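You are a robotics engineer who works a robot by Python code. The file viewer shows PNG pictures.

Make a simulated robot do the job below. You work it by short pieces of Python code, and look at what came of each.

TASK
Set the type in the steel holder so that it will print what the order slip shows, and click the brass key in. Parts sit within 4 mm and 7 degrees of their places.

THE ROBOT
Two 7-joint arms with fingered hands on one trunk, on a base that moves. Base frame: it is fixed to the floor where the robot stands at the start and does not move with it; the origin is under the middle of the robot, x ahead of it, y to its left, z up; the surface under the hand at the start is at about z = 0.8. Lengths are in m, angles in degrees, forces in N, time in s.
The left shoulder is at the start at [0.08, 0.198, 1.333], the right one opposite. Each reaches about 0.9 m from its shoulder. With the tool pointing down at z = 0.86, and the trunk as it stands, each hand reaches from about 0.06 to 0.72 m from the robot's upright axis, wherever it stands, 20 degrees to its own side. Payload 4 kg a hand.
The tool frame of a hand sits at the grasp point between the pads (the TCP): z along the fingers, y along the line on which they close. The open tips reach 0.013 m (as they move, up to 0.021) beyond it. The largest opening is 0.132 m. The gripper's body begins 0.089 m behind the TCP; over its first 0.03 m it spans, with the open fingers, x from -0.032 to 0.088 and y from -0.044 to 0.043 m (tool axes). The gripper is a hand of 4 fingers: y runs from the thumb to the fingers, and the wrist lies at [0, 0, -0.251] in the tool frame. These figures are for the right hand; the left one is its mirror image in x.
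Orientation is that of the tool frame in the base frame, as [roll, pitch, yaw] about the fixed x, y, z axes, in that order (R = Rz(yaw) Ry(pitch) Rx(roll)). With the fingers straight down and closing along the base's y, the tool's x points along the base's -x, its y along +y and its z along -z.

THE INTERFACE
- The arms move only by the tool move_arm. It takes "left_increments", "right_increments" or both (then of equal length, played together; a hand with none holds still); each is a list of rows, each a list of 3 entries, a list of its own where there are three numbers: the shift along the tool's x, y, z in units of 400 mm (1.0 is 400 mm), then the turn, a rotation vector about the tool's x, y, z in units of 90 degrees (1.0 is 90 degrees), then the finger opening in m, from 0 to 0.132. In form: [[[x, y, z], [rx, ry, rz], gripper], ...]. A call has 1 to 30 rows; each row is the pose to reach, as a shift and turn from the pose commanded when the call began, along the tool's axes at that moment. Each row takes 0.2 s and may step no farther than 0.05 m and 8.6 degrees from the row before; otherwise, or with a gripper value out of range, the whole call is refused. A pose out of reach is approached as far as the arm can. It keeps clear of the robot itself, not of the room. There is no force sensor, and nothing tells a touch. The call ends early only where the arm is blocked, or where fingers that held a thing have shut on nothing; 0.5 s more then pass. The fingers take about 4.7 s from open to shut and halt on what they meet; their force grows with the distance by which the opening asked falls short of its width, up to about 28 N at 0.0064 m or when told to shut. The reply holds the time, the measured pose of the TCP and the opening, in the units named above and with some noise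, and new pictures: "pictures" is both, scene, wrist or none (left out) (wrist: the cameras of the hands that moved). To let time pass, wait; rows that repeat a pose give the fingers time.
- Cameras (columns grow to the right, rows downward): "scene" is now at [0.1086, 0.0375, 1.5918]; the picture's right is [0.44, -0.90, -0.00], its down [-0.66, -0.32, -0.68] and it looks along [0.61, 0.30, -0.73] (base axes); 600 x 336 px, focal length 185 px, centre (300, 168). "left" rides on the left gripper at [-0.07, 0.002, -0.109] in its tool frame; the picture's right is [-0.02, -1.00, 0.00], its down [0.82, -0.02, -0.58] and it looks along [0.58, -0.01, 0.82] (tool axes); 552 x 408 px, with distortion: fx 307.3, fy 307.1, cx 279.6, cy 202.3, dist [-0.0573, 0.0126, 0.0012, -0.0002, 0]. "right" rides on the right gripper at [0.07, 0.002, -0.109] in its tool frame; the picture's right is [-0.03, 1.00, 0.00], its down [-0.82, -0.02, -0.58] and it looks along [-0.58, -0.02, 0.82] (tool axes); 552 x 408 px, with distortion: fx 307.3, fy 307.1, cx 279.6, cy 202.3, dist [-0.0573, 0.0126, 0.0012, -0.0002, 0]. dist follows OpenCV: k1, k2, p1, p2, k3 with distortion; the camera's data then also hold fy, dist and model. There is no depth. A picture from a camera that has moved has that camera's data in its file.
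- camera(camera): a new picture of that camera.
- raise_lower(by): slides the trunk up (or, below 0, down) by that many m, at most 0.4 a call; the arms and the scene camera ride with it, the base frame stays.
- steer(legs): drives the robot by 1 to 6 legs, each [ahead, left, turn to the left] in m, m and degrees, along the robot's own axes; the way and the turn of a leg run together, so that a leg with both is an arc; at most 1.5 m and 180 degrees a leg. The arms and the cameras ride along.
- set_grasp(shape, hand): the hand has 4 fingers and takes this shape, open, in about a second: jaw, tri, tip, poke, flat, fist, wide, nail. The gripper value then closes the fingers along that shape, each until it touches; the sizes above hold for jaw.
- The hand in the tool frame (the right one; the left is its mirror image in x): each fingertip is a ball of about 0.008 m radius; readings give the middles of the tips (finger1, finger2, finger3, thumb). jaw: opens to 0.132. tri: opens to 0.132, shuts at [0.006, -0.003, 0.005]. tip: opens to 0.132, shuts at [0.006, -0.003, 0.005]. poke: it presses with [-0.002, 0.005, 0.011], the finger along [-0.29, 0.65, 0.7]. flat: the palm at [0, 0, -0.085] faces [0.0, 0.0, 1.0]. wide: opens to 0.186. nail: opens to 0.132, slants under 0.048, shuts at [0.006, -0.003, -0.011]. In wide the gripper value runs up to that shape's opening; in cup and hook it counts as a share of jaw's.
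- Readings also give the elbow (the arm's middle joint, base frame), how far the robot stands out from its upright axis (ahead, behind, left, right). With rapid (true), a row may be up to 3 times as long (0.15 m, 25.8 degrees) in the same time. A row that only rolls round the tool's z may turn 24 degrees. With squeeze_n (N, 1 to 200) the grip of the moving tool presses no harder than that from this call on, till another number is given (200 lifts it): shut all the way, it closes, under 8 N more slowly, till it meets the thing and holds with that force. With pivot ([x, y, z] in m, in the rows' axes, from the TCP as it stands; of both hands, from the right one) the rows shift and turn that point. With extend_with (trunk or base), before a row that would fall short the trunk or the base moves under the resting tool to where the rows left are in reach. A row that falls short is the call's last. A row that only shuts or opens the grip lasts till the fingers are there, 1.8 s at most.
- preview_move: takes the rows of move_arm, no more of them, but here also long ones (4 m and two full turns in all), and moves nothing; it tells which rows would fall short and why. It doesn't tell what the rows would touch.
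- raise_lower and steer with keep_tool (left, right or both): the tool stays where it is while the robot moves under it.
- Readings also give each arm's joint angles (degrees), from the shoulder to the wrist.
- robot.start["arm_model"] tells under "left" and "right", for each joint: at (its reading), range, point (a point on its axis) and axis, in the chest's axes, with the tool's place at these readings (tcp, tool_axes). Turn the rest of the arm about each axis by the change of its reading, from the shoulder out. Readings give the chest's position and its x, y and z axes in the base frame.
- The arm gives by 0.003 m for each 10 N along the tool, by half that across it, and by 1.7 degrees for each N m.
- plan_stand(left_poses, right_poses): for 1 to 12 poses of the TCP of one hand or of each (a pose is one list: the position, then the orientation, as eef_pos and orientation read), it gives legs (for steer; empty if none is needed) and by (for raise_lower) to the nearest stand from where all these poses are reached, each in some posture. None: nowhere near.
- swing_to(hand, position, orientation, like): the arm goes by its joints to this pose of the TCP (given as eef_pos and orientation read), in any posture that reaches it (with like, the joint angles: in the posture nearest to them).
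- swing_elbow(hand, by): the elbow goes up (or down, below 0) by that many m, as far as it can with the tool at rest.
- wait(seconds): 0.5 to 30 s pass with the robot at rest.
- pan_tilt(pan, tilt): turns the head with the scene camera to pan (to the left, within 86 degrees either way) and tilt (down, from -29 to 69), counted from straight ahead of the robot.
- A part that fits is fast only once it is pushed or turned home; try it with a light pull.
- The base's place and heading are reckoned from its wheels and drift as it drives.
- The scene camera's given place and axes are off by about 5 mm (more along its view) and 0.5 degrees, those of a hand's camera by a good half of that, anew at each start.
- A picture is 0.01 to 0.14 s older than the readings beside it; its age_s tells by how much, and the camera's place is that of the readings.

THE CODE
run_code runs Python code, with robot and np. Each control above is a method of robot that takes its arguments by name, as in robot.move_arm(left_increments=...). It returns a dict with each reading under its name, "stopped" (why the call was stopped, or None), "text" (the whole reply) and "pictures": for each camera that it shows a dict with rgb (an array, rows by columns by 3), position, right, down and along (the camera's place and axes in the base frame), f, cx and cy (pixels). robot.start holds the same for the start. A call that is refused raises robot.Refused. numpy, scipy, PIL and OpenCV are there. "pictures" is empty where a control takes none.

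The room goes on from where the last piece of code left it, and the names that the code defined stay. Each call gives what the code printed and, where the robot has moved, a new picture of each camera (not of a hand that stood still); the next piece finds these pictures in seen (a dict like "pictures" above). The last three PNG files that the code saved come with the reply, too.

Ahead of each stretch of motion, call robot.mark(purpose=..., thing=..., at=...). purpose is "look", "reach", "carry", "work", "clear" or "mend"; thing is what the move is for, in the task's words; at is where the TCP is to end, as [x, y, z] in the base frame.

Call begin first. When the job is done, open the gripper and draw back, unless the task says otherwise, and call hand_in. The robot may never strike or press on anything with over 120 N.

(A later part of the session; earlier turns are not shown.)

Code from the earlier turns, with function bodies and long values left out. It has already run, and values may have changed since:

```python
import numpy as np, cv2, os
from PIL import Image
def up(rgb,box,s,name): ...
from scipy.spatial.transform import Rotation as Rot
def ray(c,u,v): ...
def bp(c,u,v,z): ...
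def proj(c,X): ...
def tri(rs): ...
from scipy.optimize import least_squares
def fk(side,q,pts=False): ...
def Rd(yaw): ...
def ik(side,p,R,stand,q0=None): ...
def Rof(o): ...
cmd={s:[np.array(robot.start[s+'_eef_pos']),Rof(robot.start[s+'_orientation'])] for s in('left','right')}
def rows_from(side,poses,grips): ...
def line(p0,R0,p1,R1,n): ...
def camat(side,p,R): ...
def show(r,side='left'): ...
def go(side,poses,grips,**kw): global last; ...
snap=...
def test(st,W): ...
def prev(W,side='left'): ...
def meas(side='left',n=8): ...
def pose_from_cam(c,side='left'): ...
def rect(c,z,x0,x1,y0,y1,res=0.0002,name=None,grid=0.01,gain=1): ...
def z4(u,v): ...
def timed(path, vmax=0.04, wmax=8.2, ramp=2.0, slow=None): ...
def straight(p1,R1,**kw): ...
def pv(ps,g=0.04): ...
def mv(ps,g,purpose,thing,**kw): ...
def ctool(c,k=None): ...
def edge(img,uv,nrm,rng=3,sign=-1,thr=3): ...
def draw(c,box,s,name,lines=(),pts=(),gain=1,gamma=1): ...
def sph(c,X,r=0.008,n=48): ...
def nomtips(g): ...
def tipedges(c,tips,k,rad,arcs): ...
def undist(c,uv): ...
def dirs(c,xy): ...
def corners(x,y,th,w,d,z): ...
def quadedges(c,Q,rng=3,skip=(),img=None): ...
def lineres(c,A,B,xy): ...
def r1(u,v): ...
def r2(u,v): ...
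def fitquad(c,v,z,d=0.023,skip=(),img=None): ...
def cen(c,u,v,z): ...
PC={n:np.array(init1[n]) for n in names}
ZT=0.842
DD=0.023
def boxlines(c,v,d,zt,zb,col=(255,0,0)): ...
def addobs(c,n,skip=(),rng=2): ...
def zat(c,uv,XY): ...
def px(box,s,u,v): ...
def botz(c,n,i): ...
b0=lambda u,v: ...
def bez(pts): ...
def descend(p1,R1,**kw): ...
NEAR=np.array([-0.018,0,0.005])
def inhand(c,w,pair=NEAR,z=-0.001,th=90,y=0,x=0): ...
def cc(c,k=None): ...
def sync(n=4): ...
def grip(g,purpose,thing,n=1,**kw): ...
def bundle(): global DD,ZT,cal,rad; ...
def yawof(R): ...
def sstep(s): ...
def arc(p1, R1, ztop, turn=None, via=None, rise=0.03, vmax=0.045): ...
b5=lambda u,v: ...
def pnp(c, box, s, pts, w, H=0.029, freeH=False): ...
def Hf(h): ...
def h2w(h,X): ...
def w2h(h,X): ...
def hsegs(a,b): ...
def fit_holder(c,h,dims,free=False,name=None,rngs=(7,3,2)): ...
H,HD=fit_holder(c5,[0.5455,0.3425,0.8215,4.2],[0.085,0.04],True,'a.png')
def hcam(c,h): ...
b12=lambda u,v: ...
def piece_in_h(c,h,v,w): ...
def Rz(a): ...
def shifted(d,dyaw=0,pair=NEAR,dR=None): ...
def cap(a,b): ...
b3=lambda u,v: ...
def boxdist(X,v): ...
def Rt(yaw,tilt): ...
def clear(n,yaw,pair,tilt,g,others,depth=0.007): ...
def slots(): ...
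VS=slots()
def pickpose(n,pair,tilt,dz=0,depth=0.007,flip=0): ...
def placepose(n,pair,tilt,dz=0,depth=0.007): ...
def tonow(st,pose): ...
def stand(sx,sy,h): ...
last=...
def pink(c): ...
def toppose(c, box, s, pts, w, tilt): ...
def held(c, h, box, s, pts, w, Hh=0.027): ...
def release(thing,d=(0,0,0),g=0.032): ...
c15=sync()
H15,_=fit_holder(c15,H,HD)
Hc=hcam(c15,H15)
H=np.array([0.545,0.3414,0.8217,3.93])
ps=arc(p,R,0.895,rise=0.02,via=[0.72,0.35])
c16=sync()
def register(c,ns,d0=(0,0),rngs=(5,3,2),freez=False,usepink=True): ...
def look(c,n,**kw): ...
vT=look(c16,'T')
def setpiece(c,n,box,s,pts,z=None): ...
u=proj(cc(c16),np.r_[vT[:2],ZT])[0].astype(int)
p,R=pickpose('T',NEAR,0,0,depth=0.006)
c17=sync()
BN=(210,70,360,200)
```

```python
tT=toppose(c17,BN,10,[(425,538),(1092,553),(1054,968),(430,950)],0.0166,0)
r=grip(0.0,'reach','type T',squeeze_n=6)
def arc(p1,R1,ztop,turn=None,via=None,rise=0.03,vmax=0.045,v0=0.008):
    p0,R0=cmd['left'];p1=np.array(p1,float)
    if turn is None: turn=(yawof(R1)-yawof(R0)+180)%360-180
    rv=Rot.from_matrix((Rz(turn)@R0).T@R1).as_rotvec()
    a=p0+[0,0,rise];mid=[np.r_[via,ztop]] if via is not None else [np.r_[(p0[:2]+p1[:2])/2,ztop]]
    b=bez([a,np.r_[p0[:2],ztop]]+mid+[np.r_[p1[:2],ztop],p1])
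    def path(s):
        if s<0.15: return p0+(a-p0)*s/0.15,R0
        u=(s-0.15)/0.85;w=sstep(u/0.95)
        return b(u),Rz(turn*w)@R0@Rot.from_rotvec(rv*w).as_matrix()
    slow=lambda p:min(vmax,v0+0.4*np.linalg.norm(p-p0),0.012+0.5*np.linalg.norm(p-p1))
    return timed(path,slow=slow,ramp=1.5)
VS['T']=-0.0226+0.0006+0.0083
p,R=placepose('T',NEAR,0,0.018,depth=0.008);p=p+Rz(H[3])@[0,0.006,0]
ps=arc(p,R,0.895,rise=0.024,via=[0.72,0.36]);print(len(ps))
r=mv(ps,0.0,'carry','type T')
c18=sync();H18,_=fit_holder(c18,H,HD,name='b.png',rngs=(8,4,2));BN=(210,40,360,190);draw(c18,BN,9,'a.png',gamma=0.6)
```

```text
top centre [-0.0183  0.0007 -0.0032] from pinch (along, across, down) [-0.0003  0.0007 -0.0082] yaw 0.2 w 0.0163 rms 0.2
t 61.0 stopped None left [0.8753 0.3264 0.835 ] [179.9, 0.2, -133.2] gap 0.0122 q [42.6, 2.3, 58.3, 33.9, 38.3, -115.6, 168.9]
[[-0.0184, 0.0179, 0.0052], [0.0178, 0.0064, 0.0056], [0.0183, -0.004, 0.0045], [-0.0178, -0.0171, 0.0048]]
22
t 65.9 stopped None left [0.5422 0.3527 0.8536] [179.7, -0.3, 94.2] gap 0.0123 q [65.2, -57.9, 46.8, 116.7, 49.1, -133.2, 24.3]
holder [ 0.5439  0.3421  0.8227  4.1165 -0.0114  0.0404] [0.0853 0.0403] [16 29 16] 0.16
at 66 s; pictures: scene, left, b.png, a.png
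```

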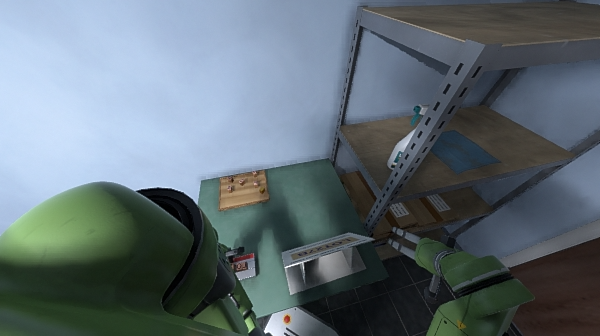

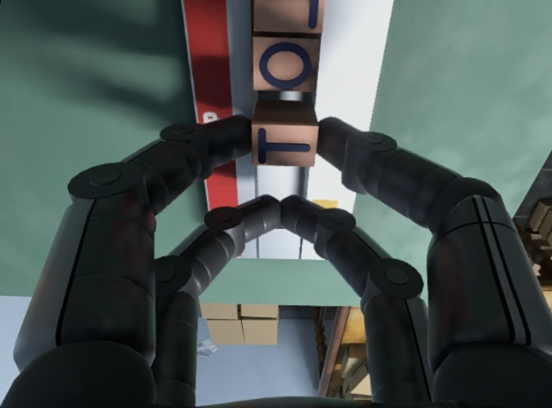

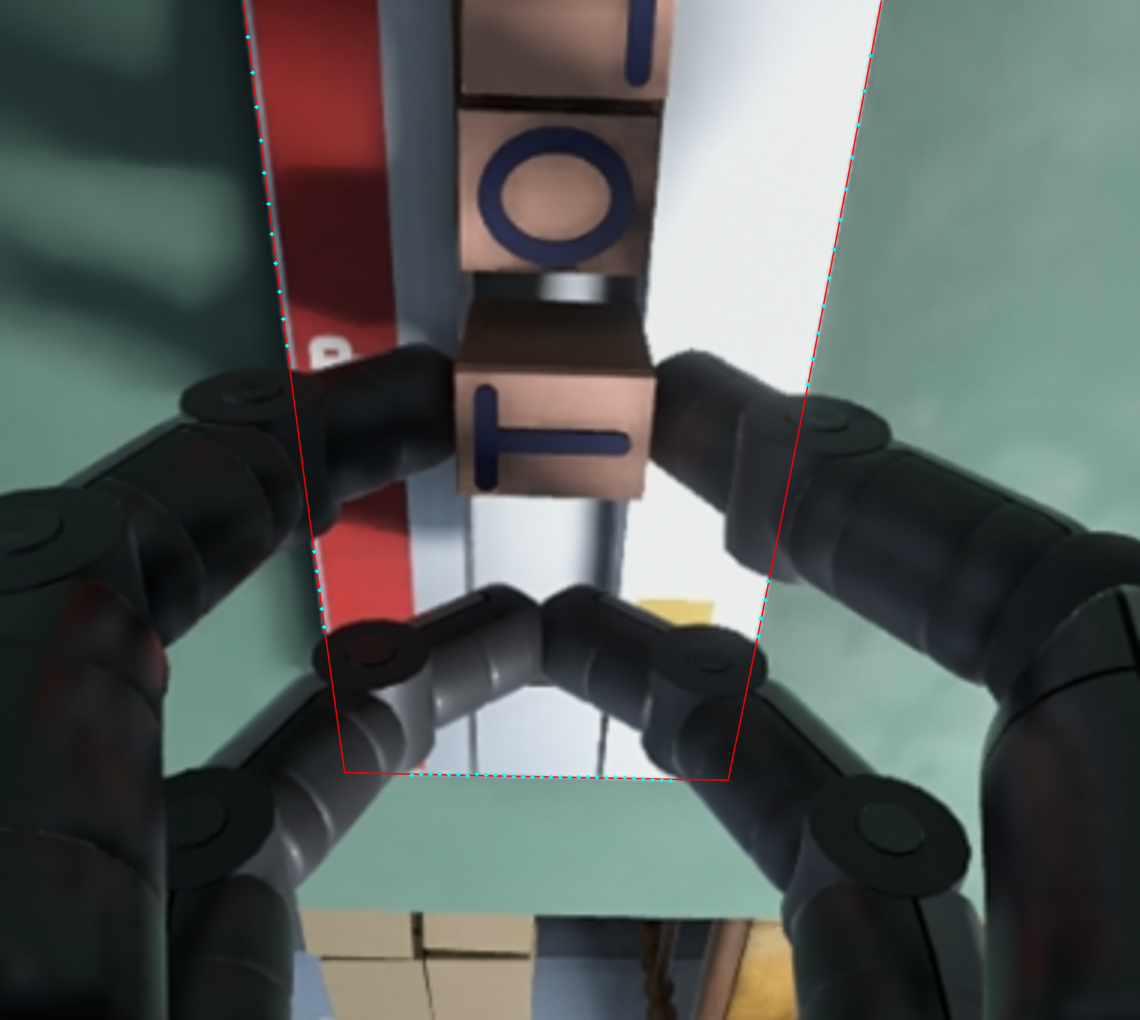

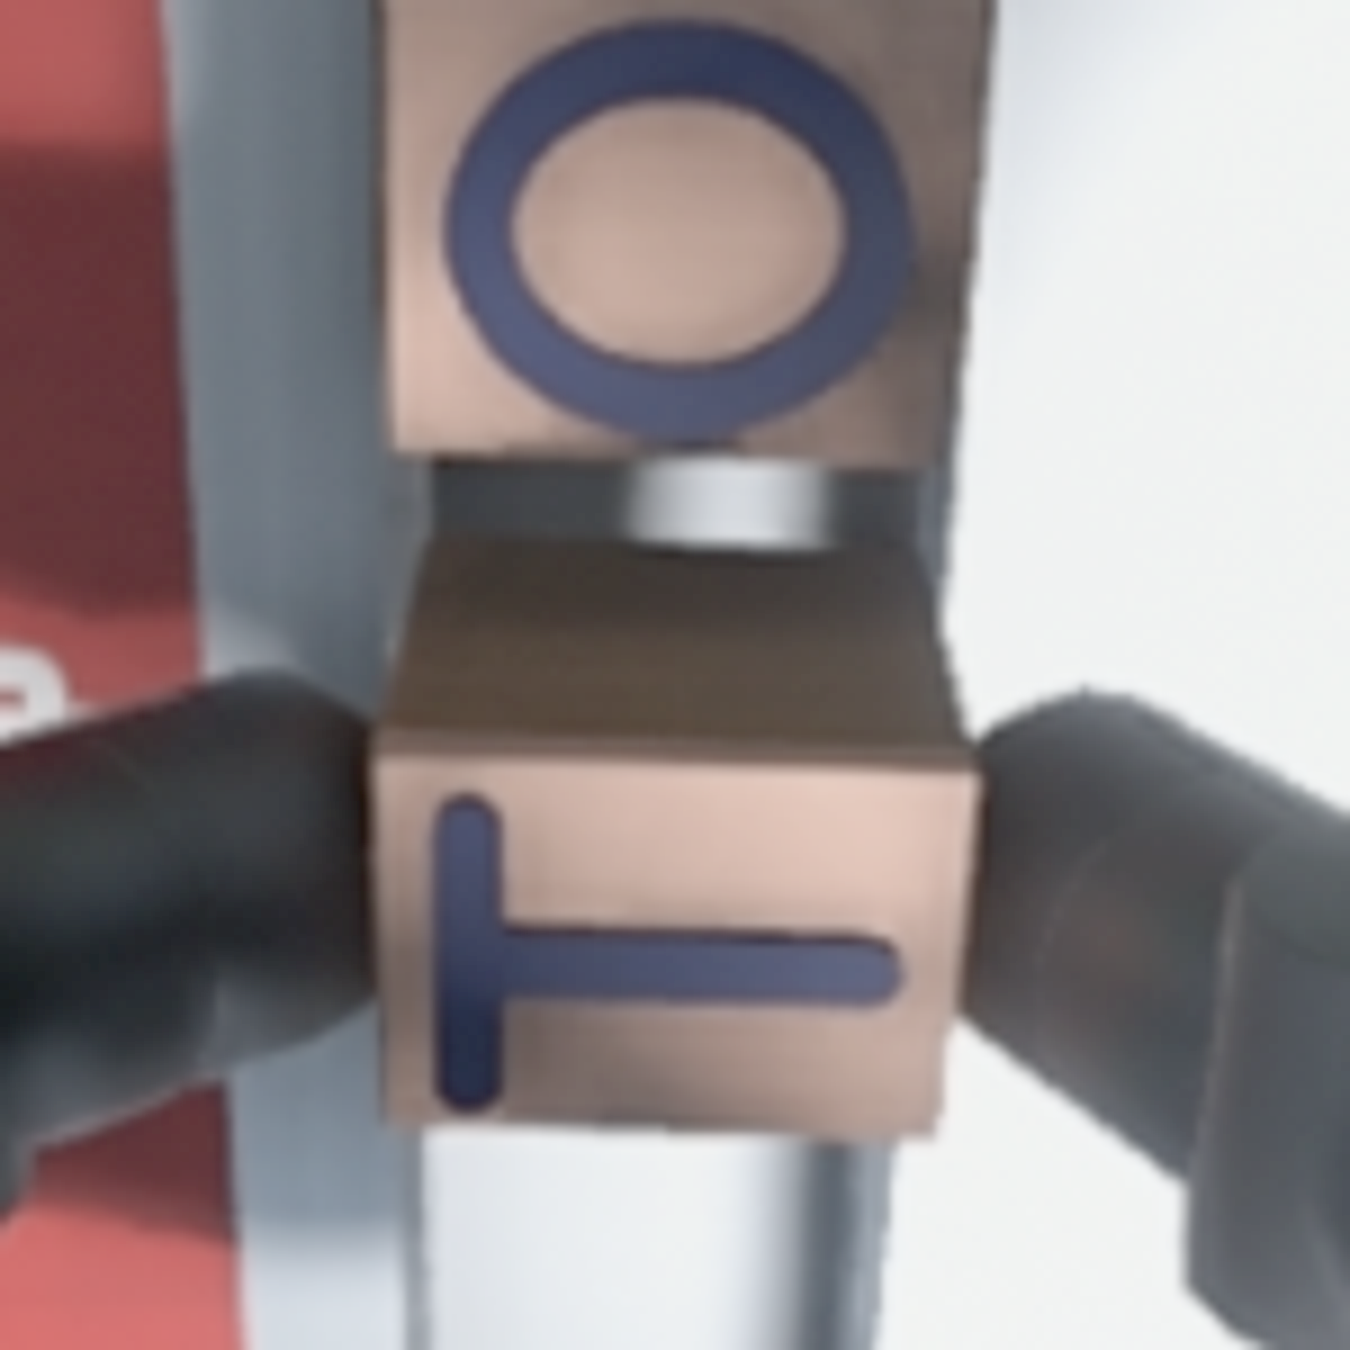

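```python
held(c18,H18,BN,9,[(376,753),(980,770),(938,1138),(386,1124),(423,541),(920,552)],0.0165)
Hc=hcam(c18,H18)
for z in(0.0168,0.018): print('O far edge',[bp(Hc,*px(BN,9,*p),z) for p in[(390,453),(945,470)]])
print(w2h(H18,c18['tcp'][0]+c18['tcp'][1]@NEAR))
```

```text
top [-0.     -0.0074  0.0335] rot [-0.3  0.  -0.1] w 0.0164 rms 0.11 
 top near [-0.0001 -0.0155  0.0335] top far [-0.      0.0008  0.0334] bottom near [-0.0001 -0.0157  0.0065]
O far edge [array([ 0.0122, -0.0225,  0.0168]), array([-0.0114, -0.0224,  0.0168])]
O far edge [array([ 0.0121, -0.0228,  0.018 ]), array([-0.0113, -0.0227,  0.018 ])]
[-0.0009 -0.0073  0.0258]
at 66 s; pictures: none, as the robot has not moved
```

```python
p,R=shifted([0.0001,-0.0057,-0.016],0,NEAR)
ps=descend(p,R,vmax=0.006)
p2,_=shifted([0.0001,-0.0088,-0.0162],0,NEAR)
ps+= [((p+p2)/2,R),(p2,R)]
r=mv(ps,0.0,'carry','type T')
c19=sync();H19,_=fit_holder(c19,H18,HD);BN2=(200,0,370,190);draw(c19,BN2,7,'a.png',gamma=0.6)
print(w2h(H19,c19['tcp'][0]+c19['tcp'][1]@NEAR))
```

```text
t 67.7 stopped None left [0.5446 0.3444 0.8378] [179.6, -0.2, 93.6] gap 0.0123 q [62.6, -57.2, 44.0, 116.3, 46.3, -128.9, 23.5]
holder [ 0.5458  0.3418  0.8217  3.9477 -0.0591  0.0125] [0.0853 0.0403] [16 39 17] 0.15
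[-0.0011 -0.0153  0.011 ]
at 68 s; pictures: scene, left, a.png
```

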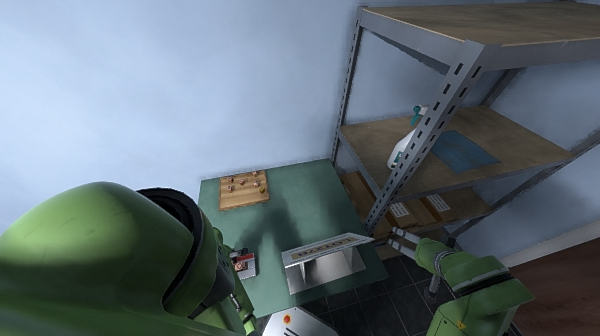

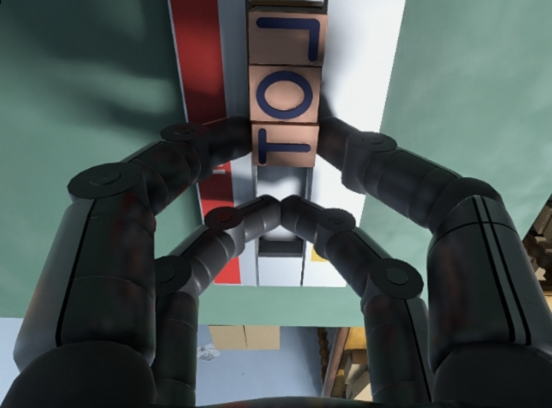

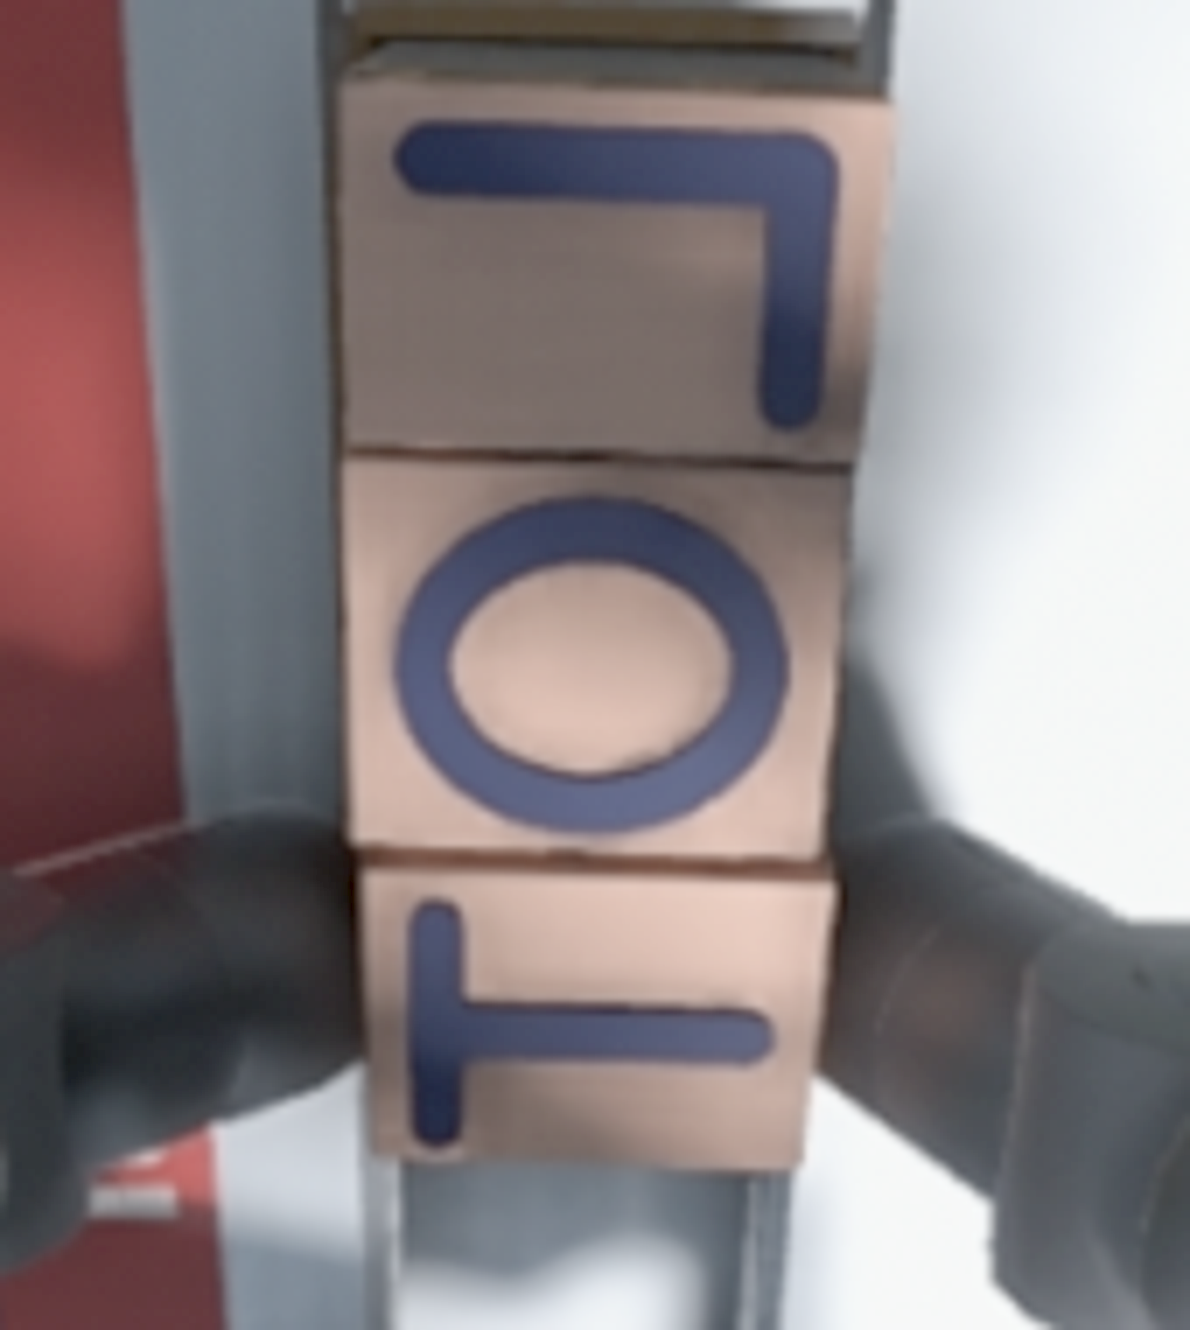

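```python
Hc=hcam(c19,H19);print([bp(Hc,*px(BN2,7,*p),0.0172) for p in[(615,90),(600,457),(590,852)]],[bp(Hc,*px(BN2,7,*p),z) for p,z in[((610,8),0),((610,42),-0.0015)]])
r=release('type T',[0.0003,-0.0008,-0.0015])
c20=sync();H20,_=fit_holder(c20,H19,HD);draw(c20,BN2,7,'b.png',gamma=0.6)
p,R=pickpose('2',NEAR,0,0.026,depth=0.0065)
ps=arc(p,R,0.89,rise=0.02,via=[0.72,0.35],v0=0.014);print(len(ps))
print('camera end x',[(q[0]+q[1]@[-0.095,0,-0.11]).round(3) for q in ps[-2:]]);print(pv(ps))
print(np.array([q[0] for q in ps[-6:]]))
```

```text
[array([-0.0002, -0.0577,  0.0172]), array([ 0.    , -0.0429,  0.0172]), array([ 0.    , -0.0241,  0.0172])] [array([-0.0002, -0.0602,  0.    ]), array([-0.0003, -0.0587, -0.0015])]
t 69.4 stopped None left [0.5441 0.3431 0.8383] [179.6, -0.1, 93.6] gap 0.0373 q [62.3, -57.2, 44.0, 116.3, 46.4, -128.9, 23.9]
holder [ 0.5448  0.3424  0.8219  4.0294 -0.141   0.1076] [0.0853 0.0403] [22 39 24] 0.31
21
camera end x [array([1.008, 0.373, 0.976]), array([1.01 , 0.372, 0.972])]
every row is in reach
[[0.8506 0.3185 0.8831]
 [0.8769 0.3145 0.881 ]
 [0.9052 0.3097 0.8777]
 [0.9307 0.3051 0.8724]
 [0.9444 0.3024 0.8656]
 [0.946  0.3021 0.8618]]
at 69 s; pictures: scene, left, b.png
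```

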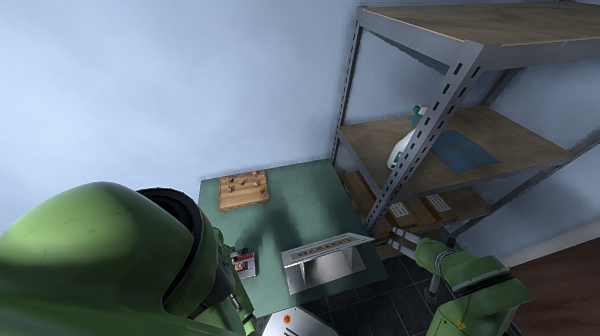

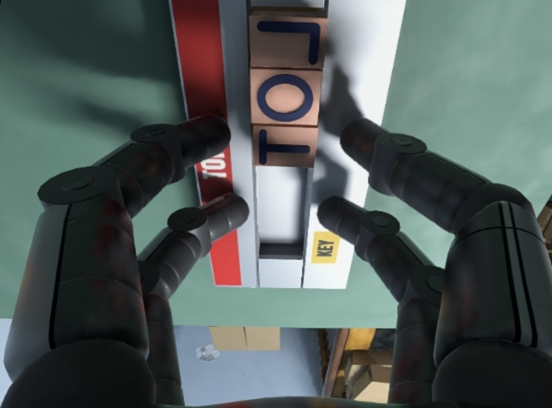

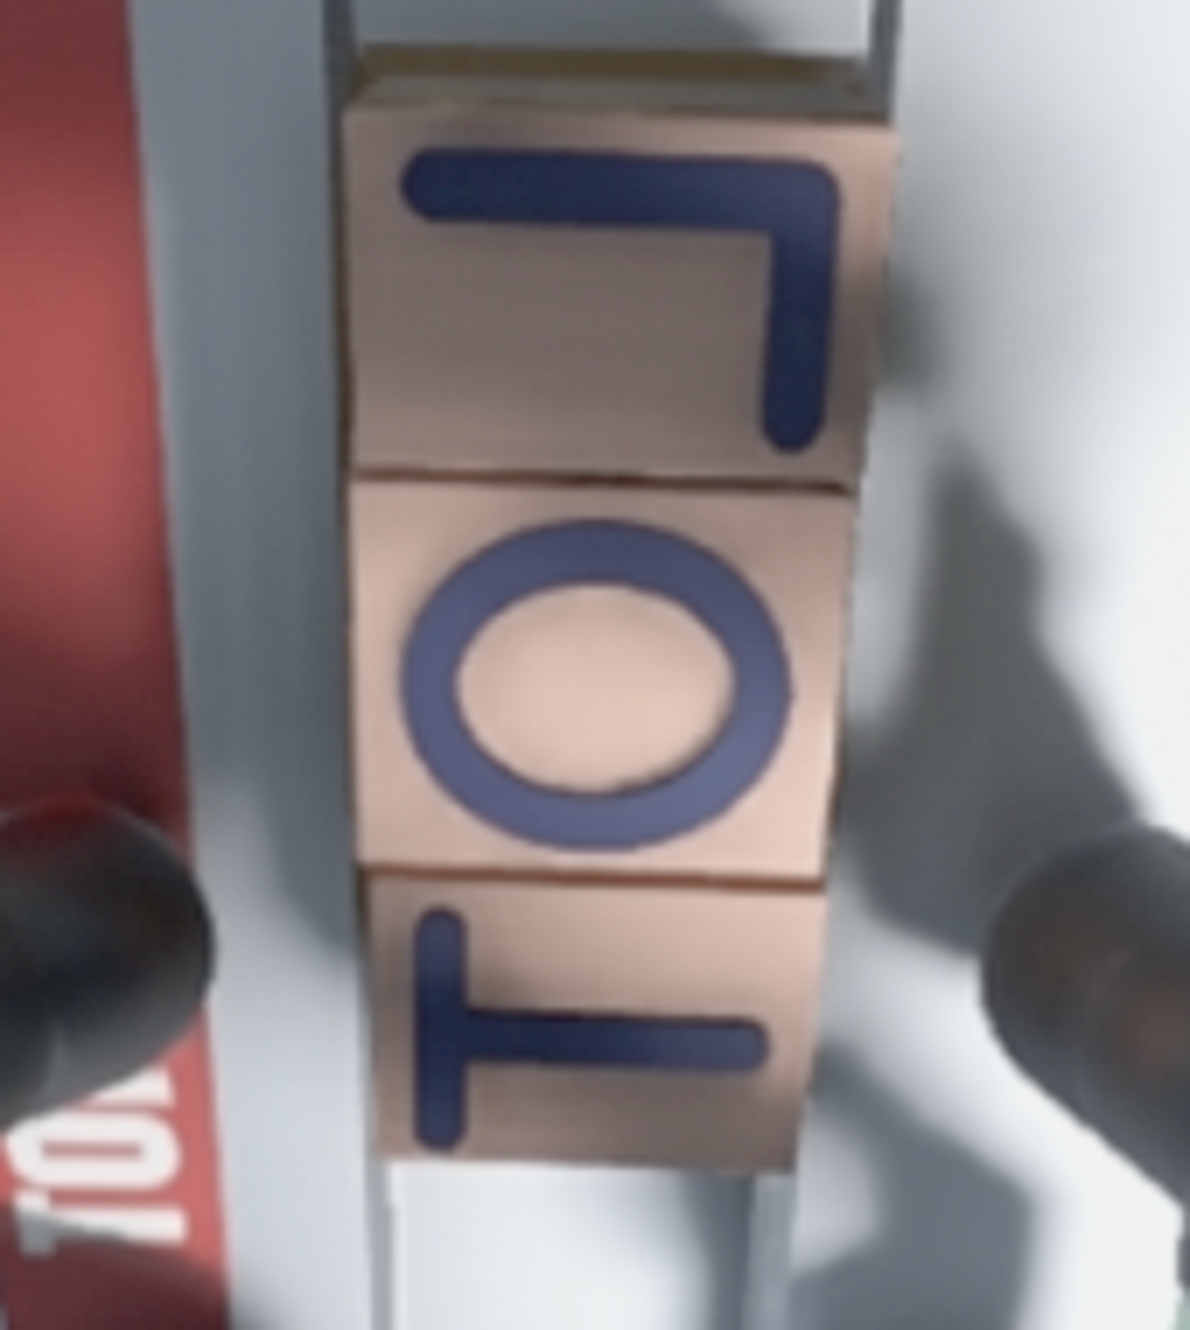

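```python
Hc=hcam(c20,H20);print([bp(Hc,*px(BN2,7,*p),0.0172) for p in[(620,119),(605,481),(595,874),(588,1166)]])
H=np.array([0.5449,0.342,0.8219,4.0])
r=mv(ps,0.034,'reach','type 2')
c21=sync();BH=(205,60,365,180);draw(c21,BH,8,'a.png',boxlines(cc(c21),PC['2'],DD,ZT,ZT-0.027)[:1],gamma=0.7)
```

```text
[array([-0.0002, -0.0585,  0.0172]), array([-0.    , -0.0438,  0.0172]), array([-0.    , -0.0247,  0.0172]), array([-0.0001, -0.0079,  0.0172])]
t: 71.4
left_eef_pos: [0.5954, 0.3428, 0.8761]
left_orientation: [-180.0, -0.6, 114.5]
left_finger_gap: 0.0344
left_shape: tip
left_fingertips: [[-0.0185, 0.0257, 0.0061], [0.0179, 0.0253, 0.0048], [0.0173, -0.0253, 0.0054], [-0.0185, -0.0253, 0.0057]]
left_joint angles: [55.4, -57.5, 62.6, 104.2, 54.1, -140.9, 59.7]
left_elbow: [0.3102, 0.2415, 1.0616]
right_eef_pos: [0.4403, -0.2407, 1.0546]
right_orientation: [-179.9, 35.0, 143.8]
right_finger_gap: 0.1316
right_shape: jaw
right_fingertips: [[0.0179, 0.0746, 0.0055], [-0.0179, 0.0739, 0.005], [-0.0186, -0.0745, 0.0042], [0.0172, -0.074, 0.0047]]
right_joint angles: [-1.7, -53.1, 72.2, 116.7, 134.7, 125.9, 46.7]
right_elbow: [0.1275, -0.0186, 1.0667]
left joints allow a turn about the tool's z of: [250.0, 0.0]
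trunk travel left (down, up): [-0.724, 0.116]
robot x, y, heading: [0.2141, 0.1592, -36.2]
stands out: [0.448, 0.275, 0.438, 0.275]
chest position: [0.2173, 0.16, 1.315]
chest axes: [[0.8063, -0.5915, -0.0002], [0.5915, 0.8063, 0.0002], [0.0, -0.0002, 1.0]]
head pan, tilt: [25.8, 46.9]
stopped in row 7 (right hand): the arm was blocked; the commanded pose is now the measured one
t 71.4 stopped stopped in row 7 (right hand): the arm was blocked; the commanded pose is now the measured one left [0.5954 0.3428 0.8761] [-180.0, -0.6, 114.5] gap 0.0344 q [55.4, -57.5, 62.6, 104.2, 54.1, -140.9, 59.7]
at 71 s; pictures: scene, left, a.png
```

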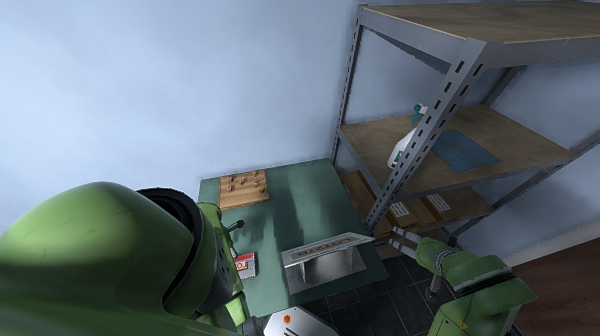

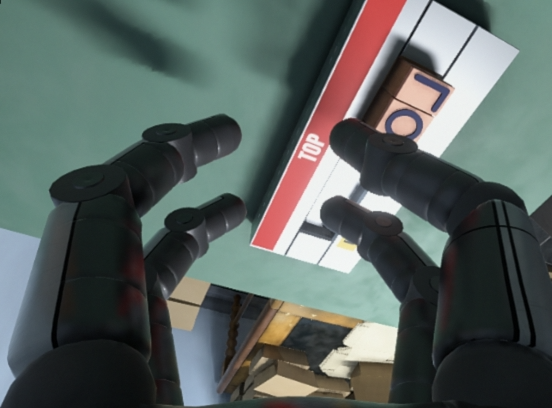

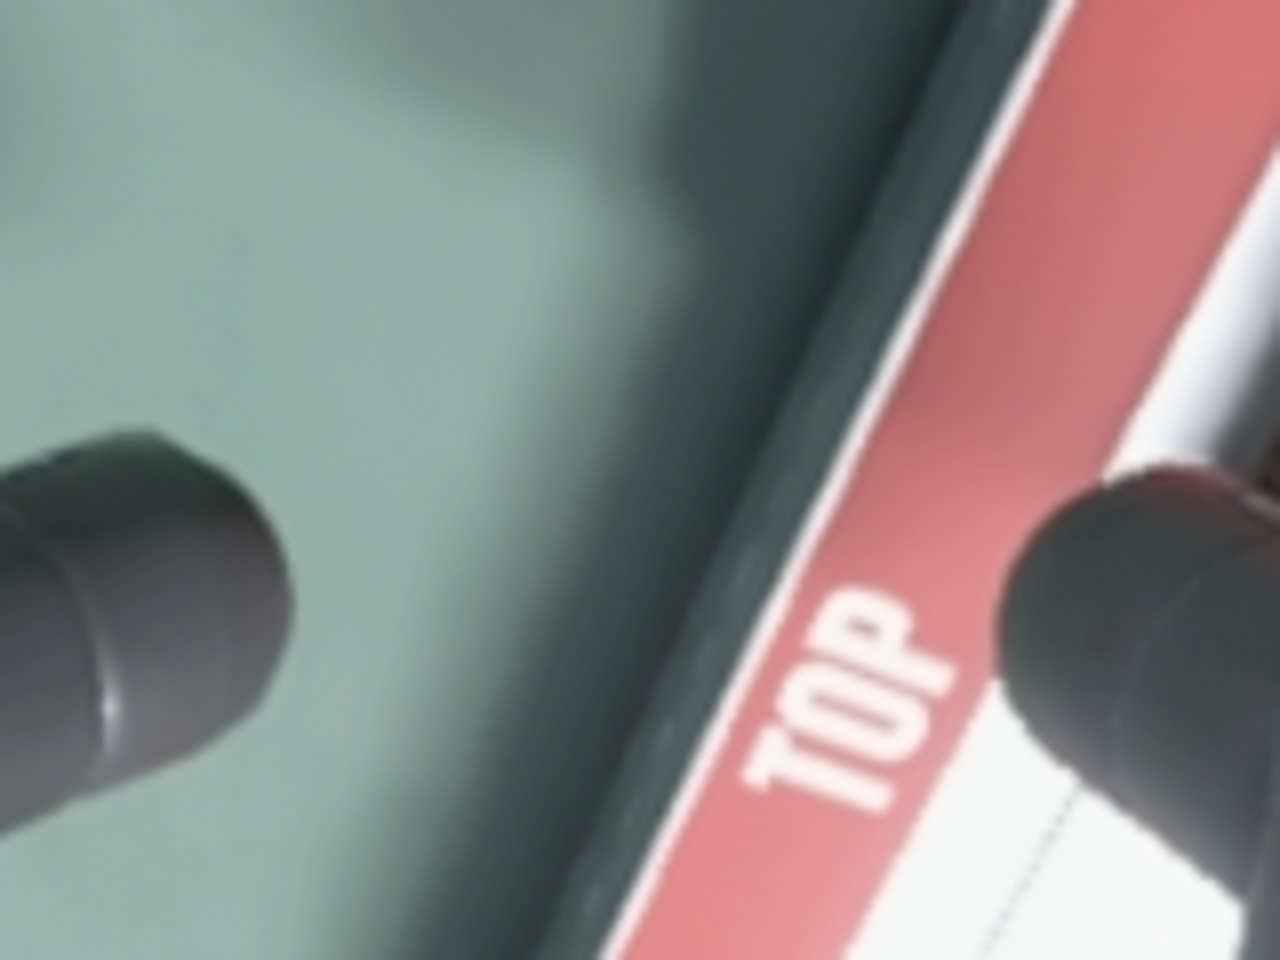

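```python
S2=snap('scene');cR=snap('right')
up(S2['rgb'],(260,190,520,336),6,'a.png')
Image.fromarray(cR['rgb']).save('b.png')
for nm,q,z in[('t31',[49.9,-1.3,51.0,53.4,68.3,-118.1,55.9],0.8857),('t47',[82.4,-63.6,68.1,92.6,90.4,-155.8,31.5],0.8648),('t53',[81.9,-59.8,61.5,94.9,87.9,-153.1,29.3],0.848),('t58',[43.1,1.6,64.9,29.1,40.5,-118.2,169.4],0.8596),('t66',[65.2,-57.9,46.8,116.7,49.1,-133.2,24.3],0.8536),('t69',[62.3,-57.2,44.0,116.3,46.4,-128.9,23.9],0.8383),('now',last['left_joint angles'],0.8761)]:
    print(nm,round(z-fk('left',q)[0][2],4))
for s in('left','right'):
    print(s,fk(s,last[s+'_joint angles'],True)[2])
print('right before',fk('right',[-1.7,-50,65.5,119.2,135.8,124.1,47.7],True)[2])
pR=np.array(last['right_eef_pos']);RR=Rof(last['right_orientation']);print(np.array(last['right_fingertips'])@RR.T+pR)
print('slip corner now',proj(S2,[[0.5068,-0.1388,1.0078]]))
H21,_=fit_holder(c21,H,HD,name='c.png')
```

```text
t31 1.3187
t47 1.3206
t53 1.3192
t58 1.317
t66 1.3177
t69 1.3174
now 1.3139
left [[ 0.0759  0.196   0.1006]
 [ 0.0762  0.1961  0.0006]
 [-0.004   0.0795 -0.09  ]
 [ 0.0254  0.1216 -0.2539]
 [ 0.0844  0.2073 -0.2555]
 [ 0.1954  0.3684 -0.1864]
 [ 0.1951  0.3687 -0.2564]]
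right [[ 0.0759 -0.1991  0.1002]
 [ 0.0762 -0.199   0.0001]
 [-0.0577 -0.2029 -0.1011]
 [ 0.0317 -0.2001 -0.2478]
 [ 0.1254 -0.1973 -0.2026]
 [ 0.2696 -0.1932 -0.0536]
 [ 0.3098 -0.193  -0.1109]]
right before [[ 0.0759 -0.1991  0.1002]
 [ 0.0762 -0.199   0.0001]
 [-0.0521 -0.2027 -0.1082]
 [ 0.028  -0.2002 -0.2602]
 [ 0.1225 -0.1974 -0.2169]
 [ 0.2696 -0.1932 -0.0706]
 [ 0.3098 -0.193  -0.1279]]
[[ 0.4751 -0.1738  1.0397]
 [ 0.4981 -0.1915  1.0607]
 [ 0.4105 -0.3112  1.0619]
 [ 0.3873 -0.2936  1.041 ]]
slip corner now [[374.2931 238.789 ]]
holder [ 0.5454  0.3417  0.8227  3.9219  0.0476 -0.0571] [0.0853 0.0403] [37 40 22 22] 0.14
at 71 s; pictures: a.png, b.png, c.png
```

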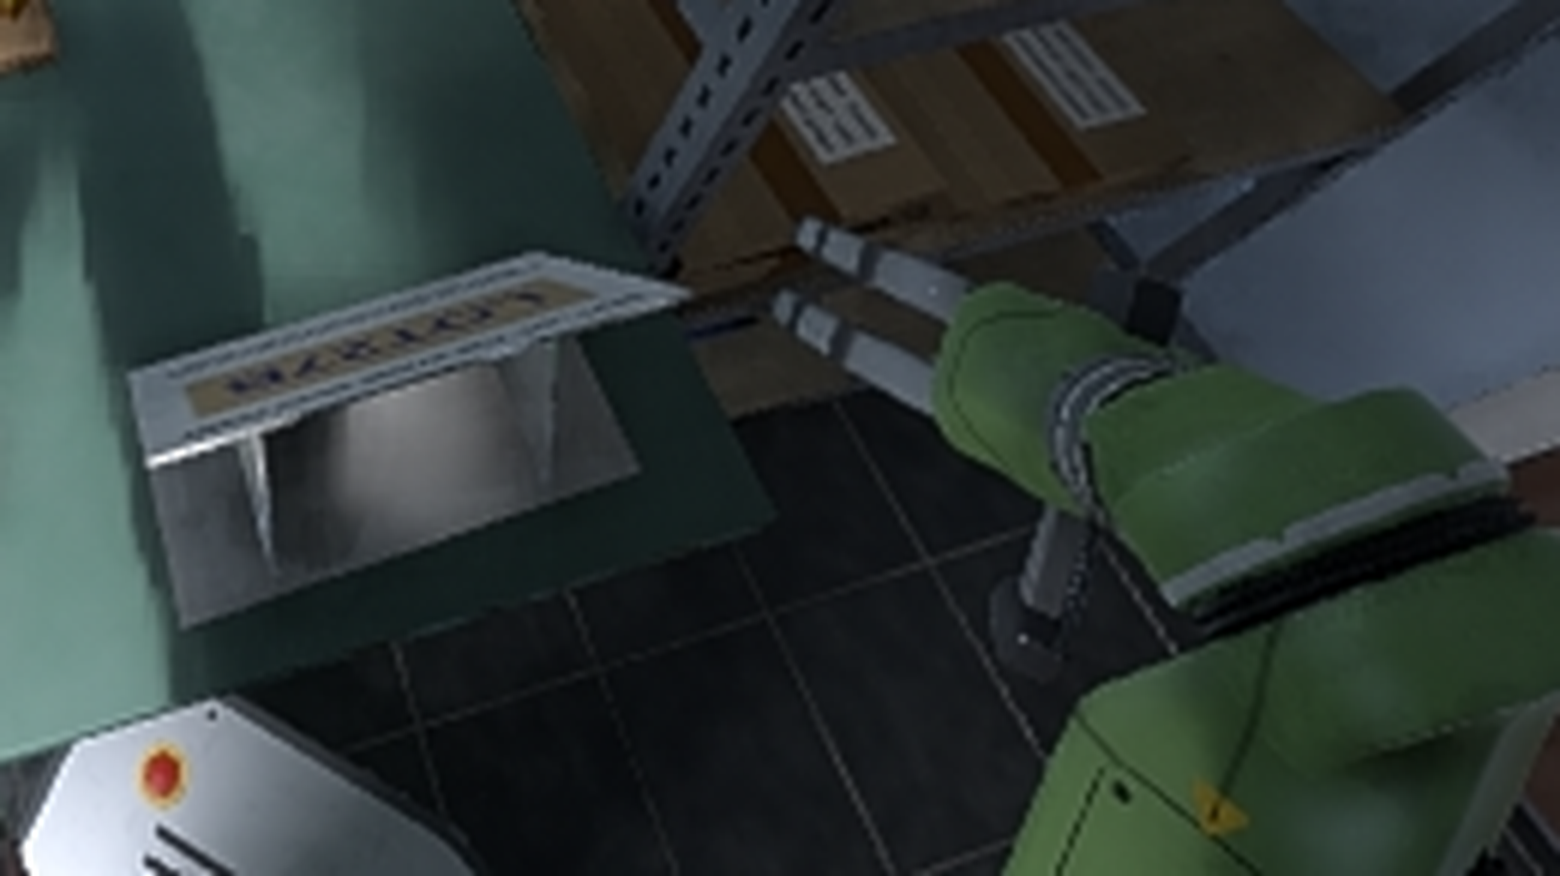

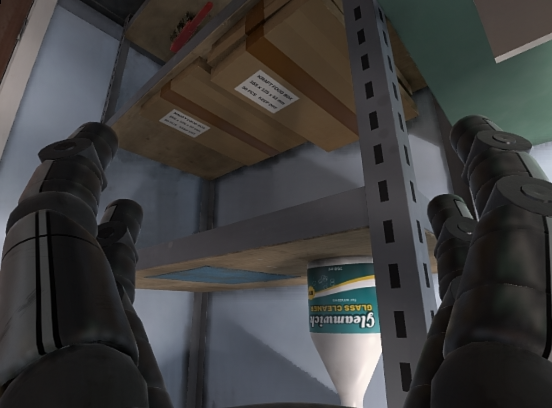

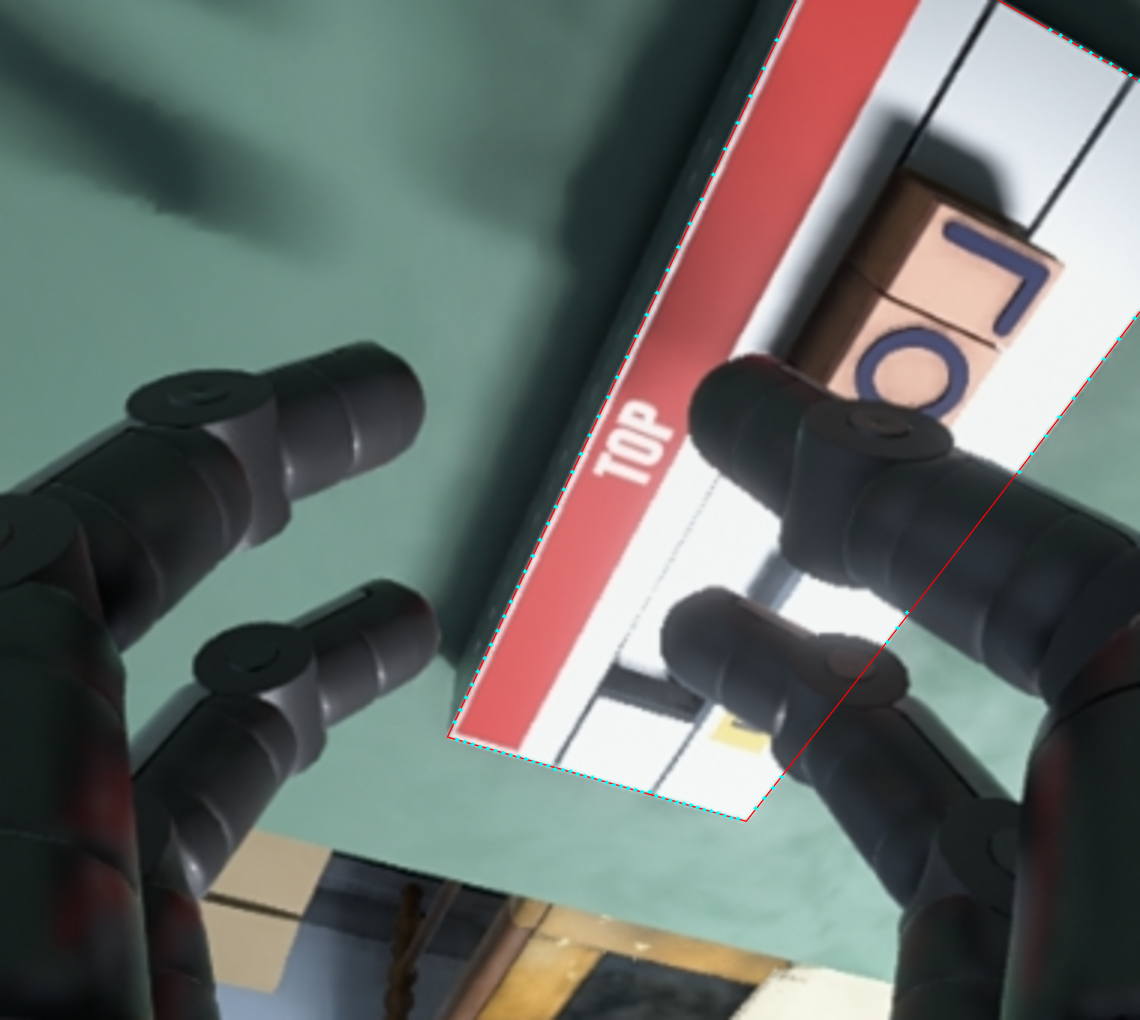

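```python
p,R=pickpose('2',NEAR,0,0.026,depth=0.0065)
ps=arc(p,R,0.882,rise=0.0,via=[0.75,0.42],v0=0.014,vmax=0.04);print(len(ps))
r=mv(ps,0.034,'reach','type 2');print(r['chest position'],r['right_eef_pos'],r['right_joint angles'])
c21=sync();BH=(205,60,365,180);draw(c21,BH,8,'a.png',boxlines(cc(c21),PC['2'],DD,ZT,ZT-0.027)[:1],gamma=0.7)
```

```text
17
t 75.3 stopped None left [0.9471 0.3016 0.86  ] [-179.9, -0.2, -132.5] gap 0.0344 q [39.3, 25.0, 47.6, 18.4, 36.1, -110.8, 170.4]
[0.2211, 0.1609, 1.3131] [0.4423, -0.2383, 1.054] [-1.7, -53.3, 72.7, 116.8, 134.5, 126.3, 46.4]
at 75 s; pictures: scene, left, a.png
```

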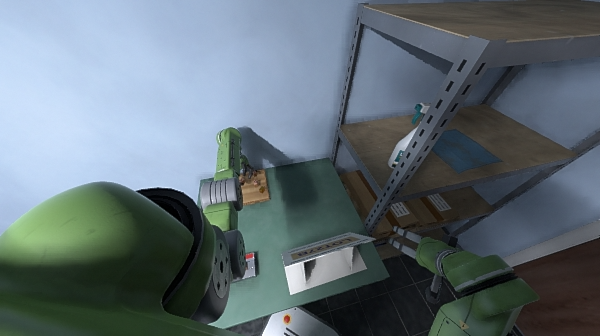

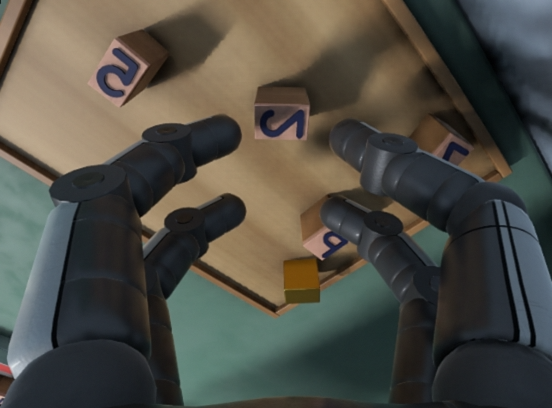

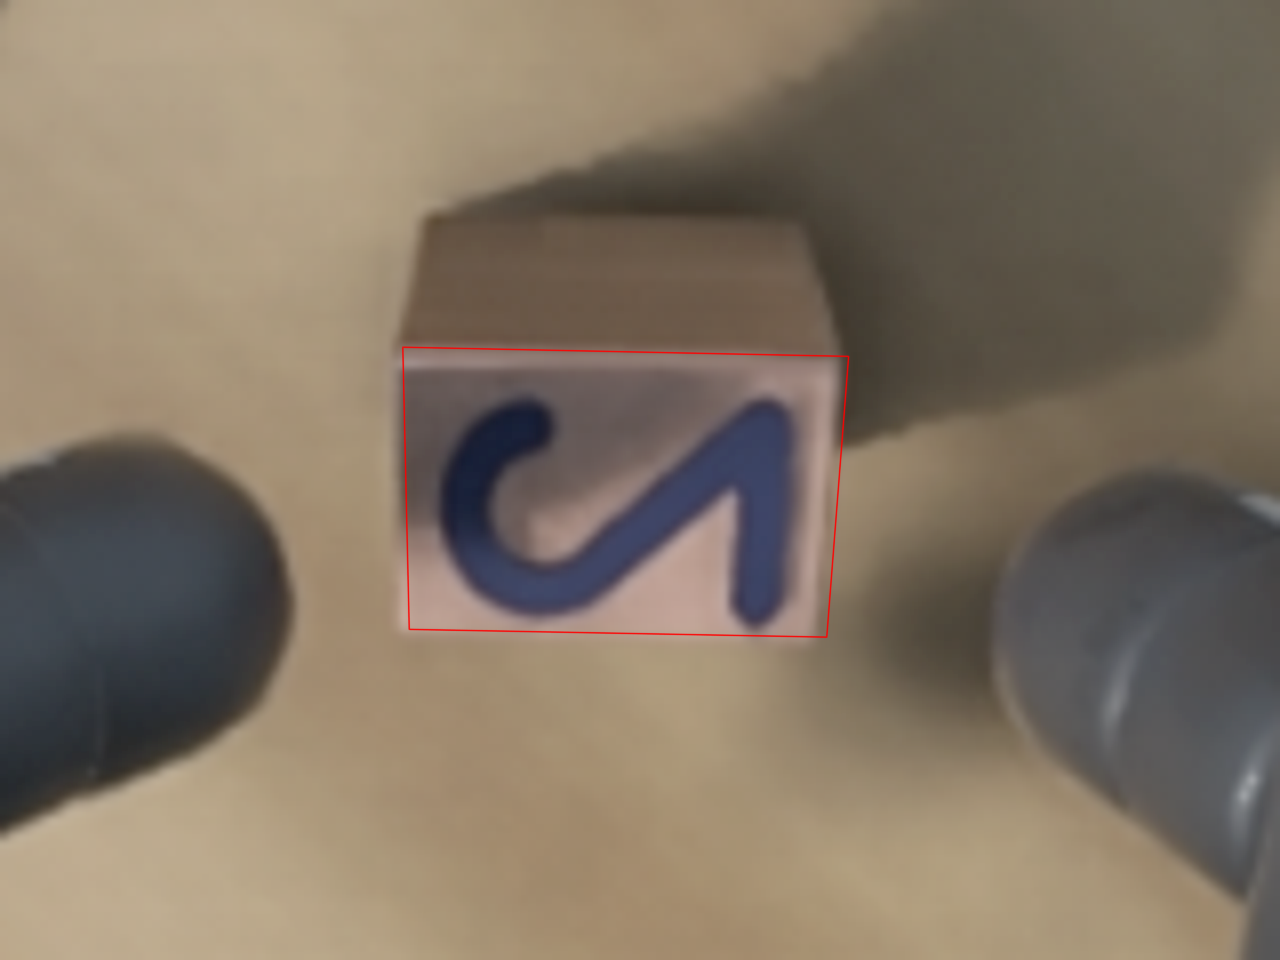

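```python
draw(c21,(265,240,340,320),12,'b.png',gamma=0.6)
setpiece(c21,'2',BH,8,[(395,366),(841,370),(820,644),(398,632)])
p,R=pickpose('2',NEAR,0,0,depth=0.0055)
r=mv(descend(p,R,vmax=0.013),0.030,'reach','type 2')
c22=sync();BN=(210,70,360,200);draw(c22,BN,9,'a.png',gamma=0.7)
```

```text
2 [  0.9574   0.3152 137.5492   0.0153] change [-0.0007 -0.0002 -0.0787 -0.0006] depth 0.023569595471572134
t 76.5 stopped None left [0.9437 0.3026 0.8369] [-179.9, -0.1, -132.5] gap 0.0292 q [39.4, 24.9, 44.6, 18.8, 34.2, -107.0, 168.3]
at 76 s; pictures: scene, left, b.png, a.png
```

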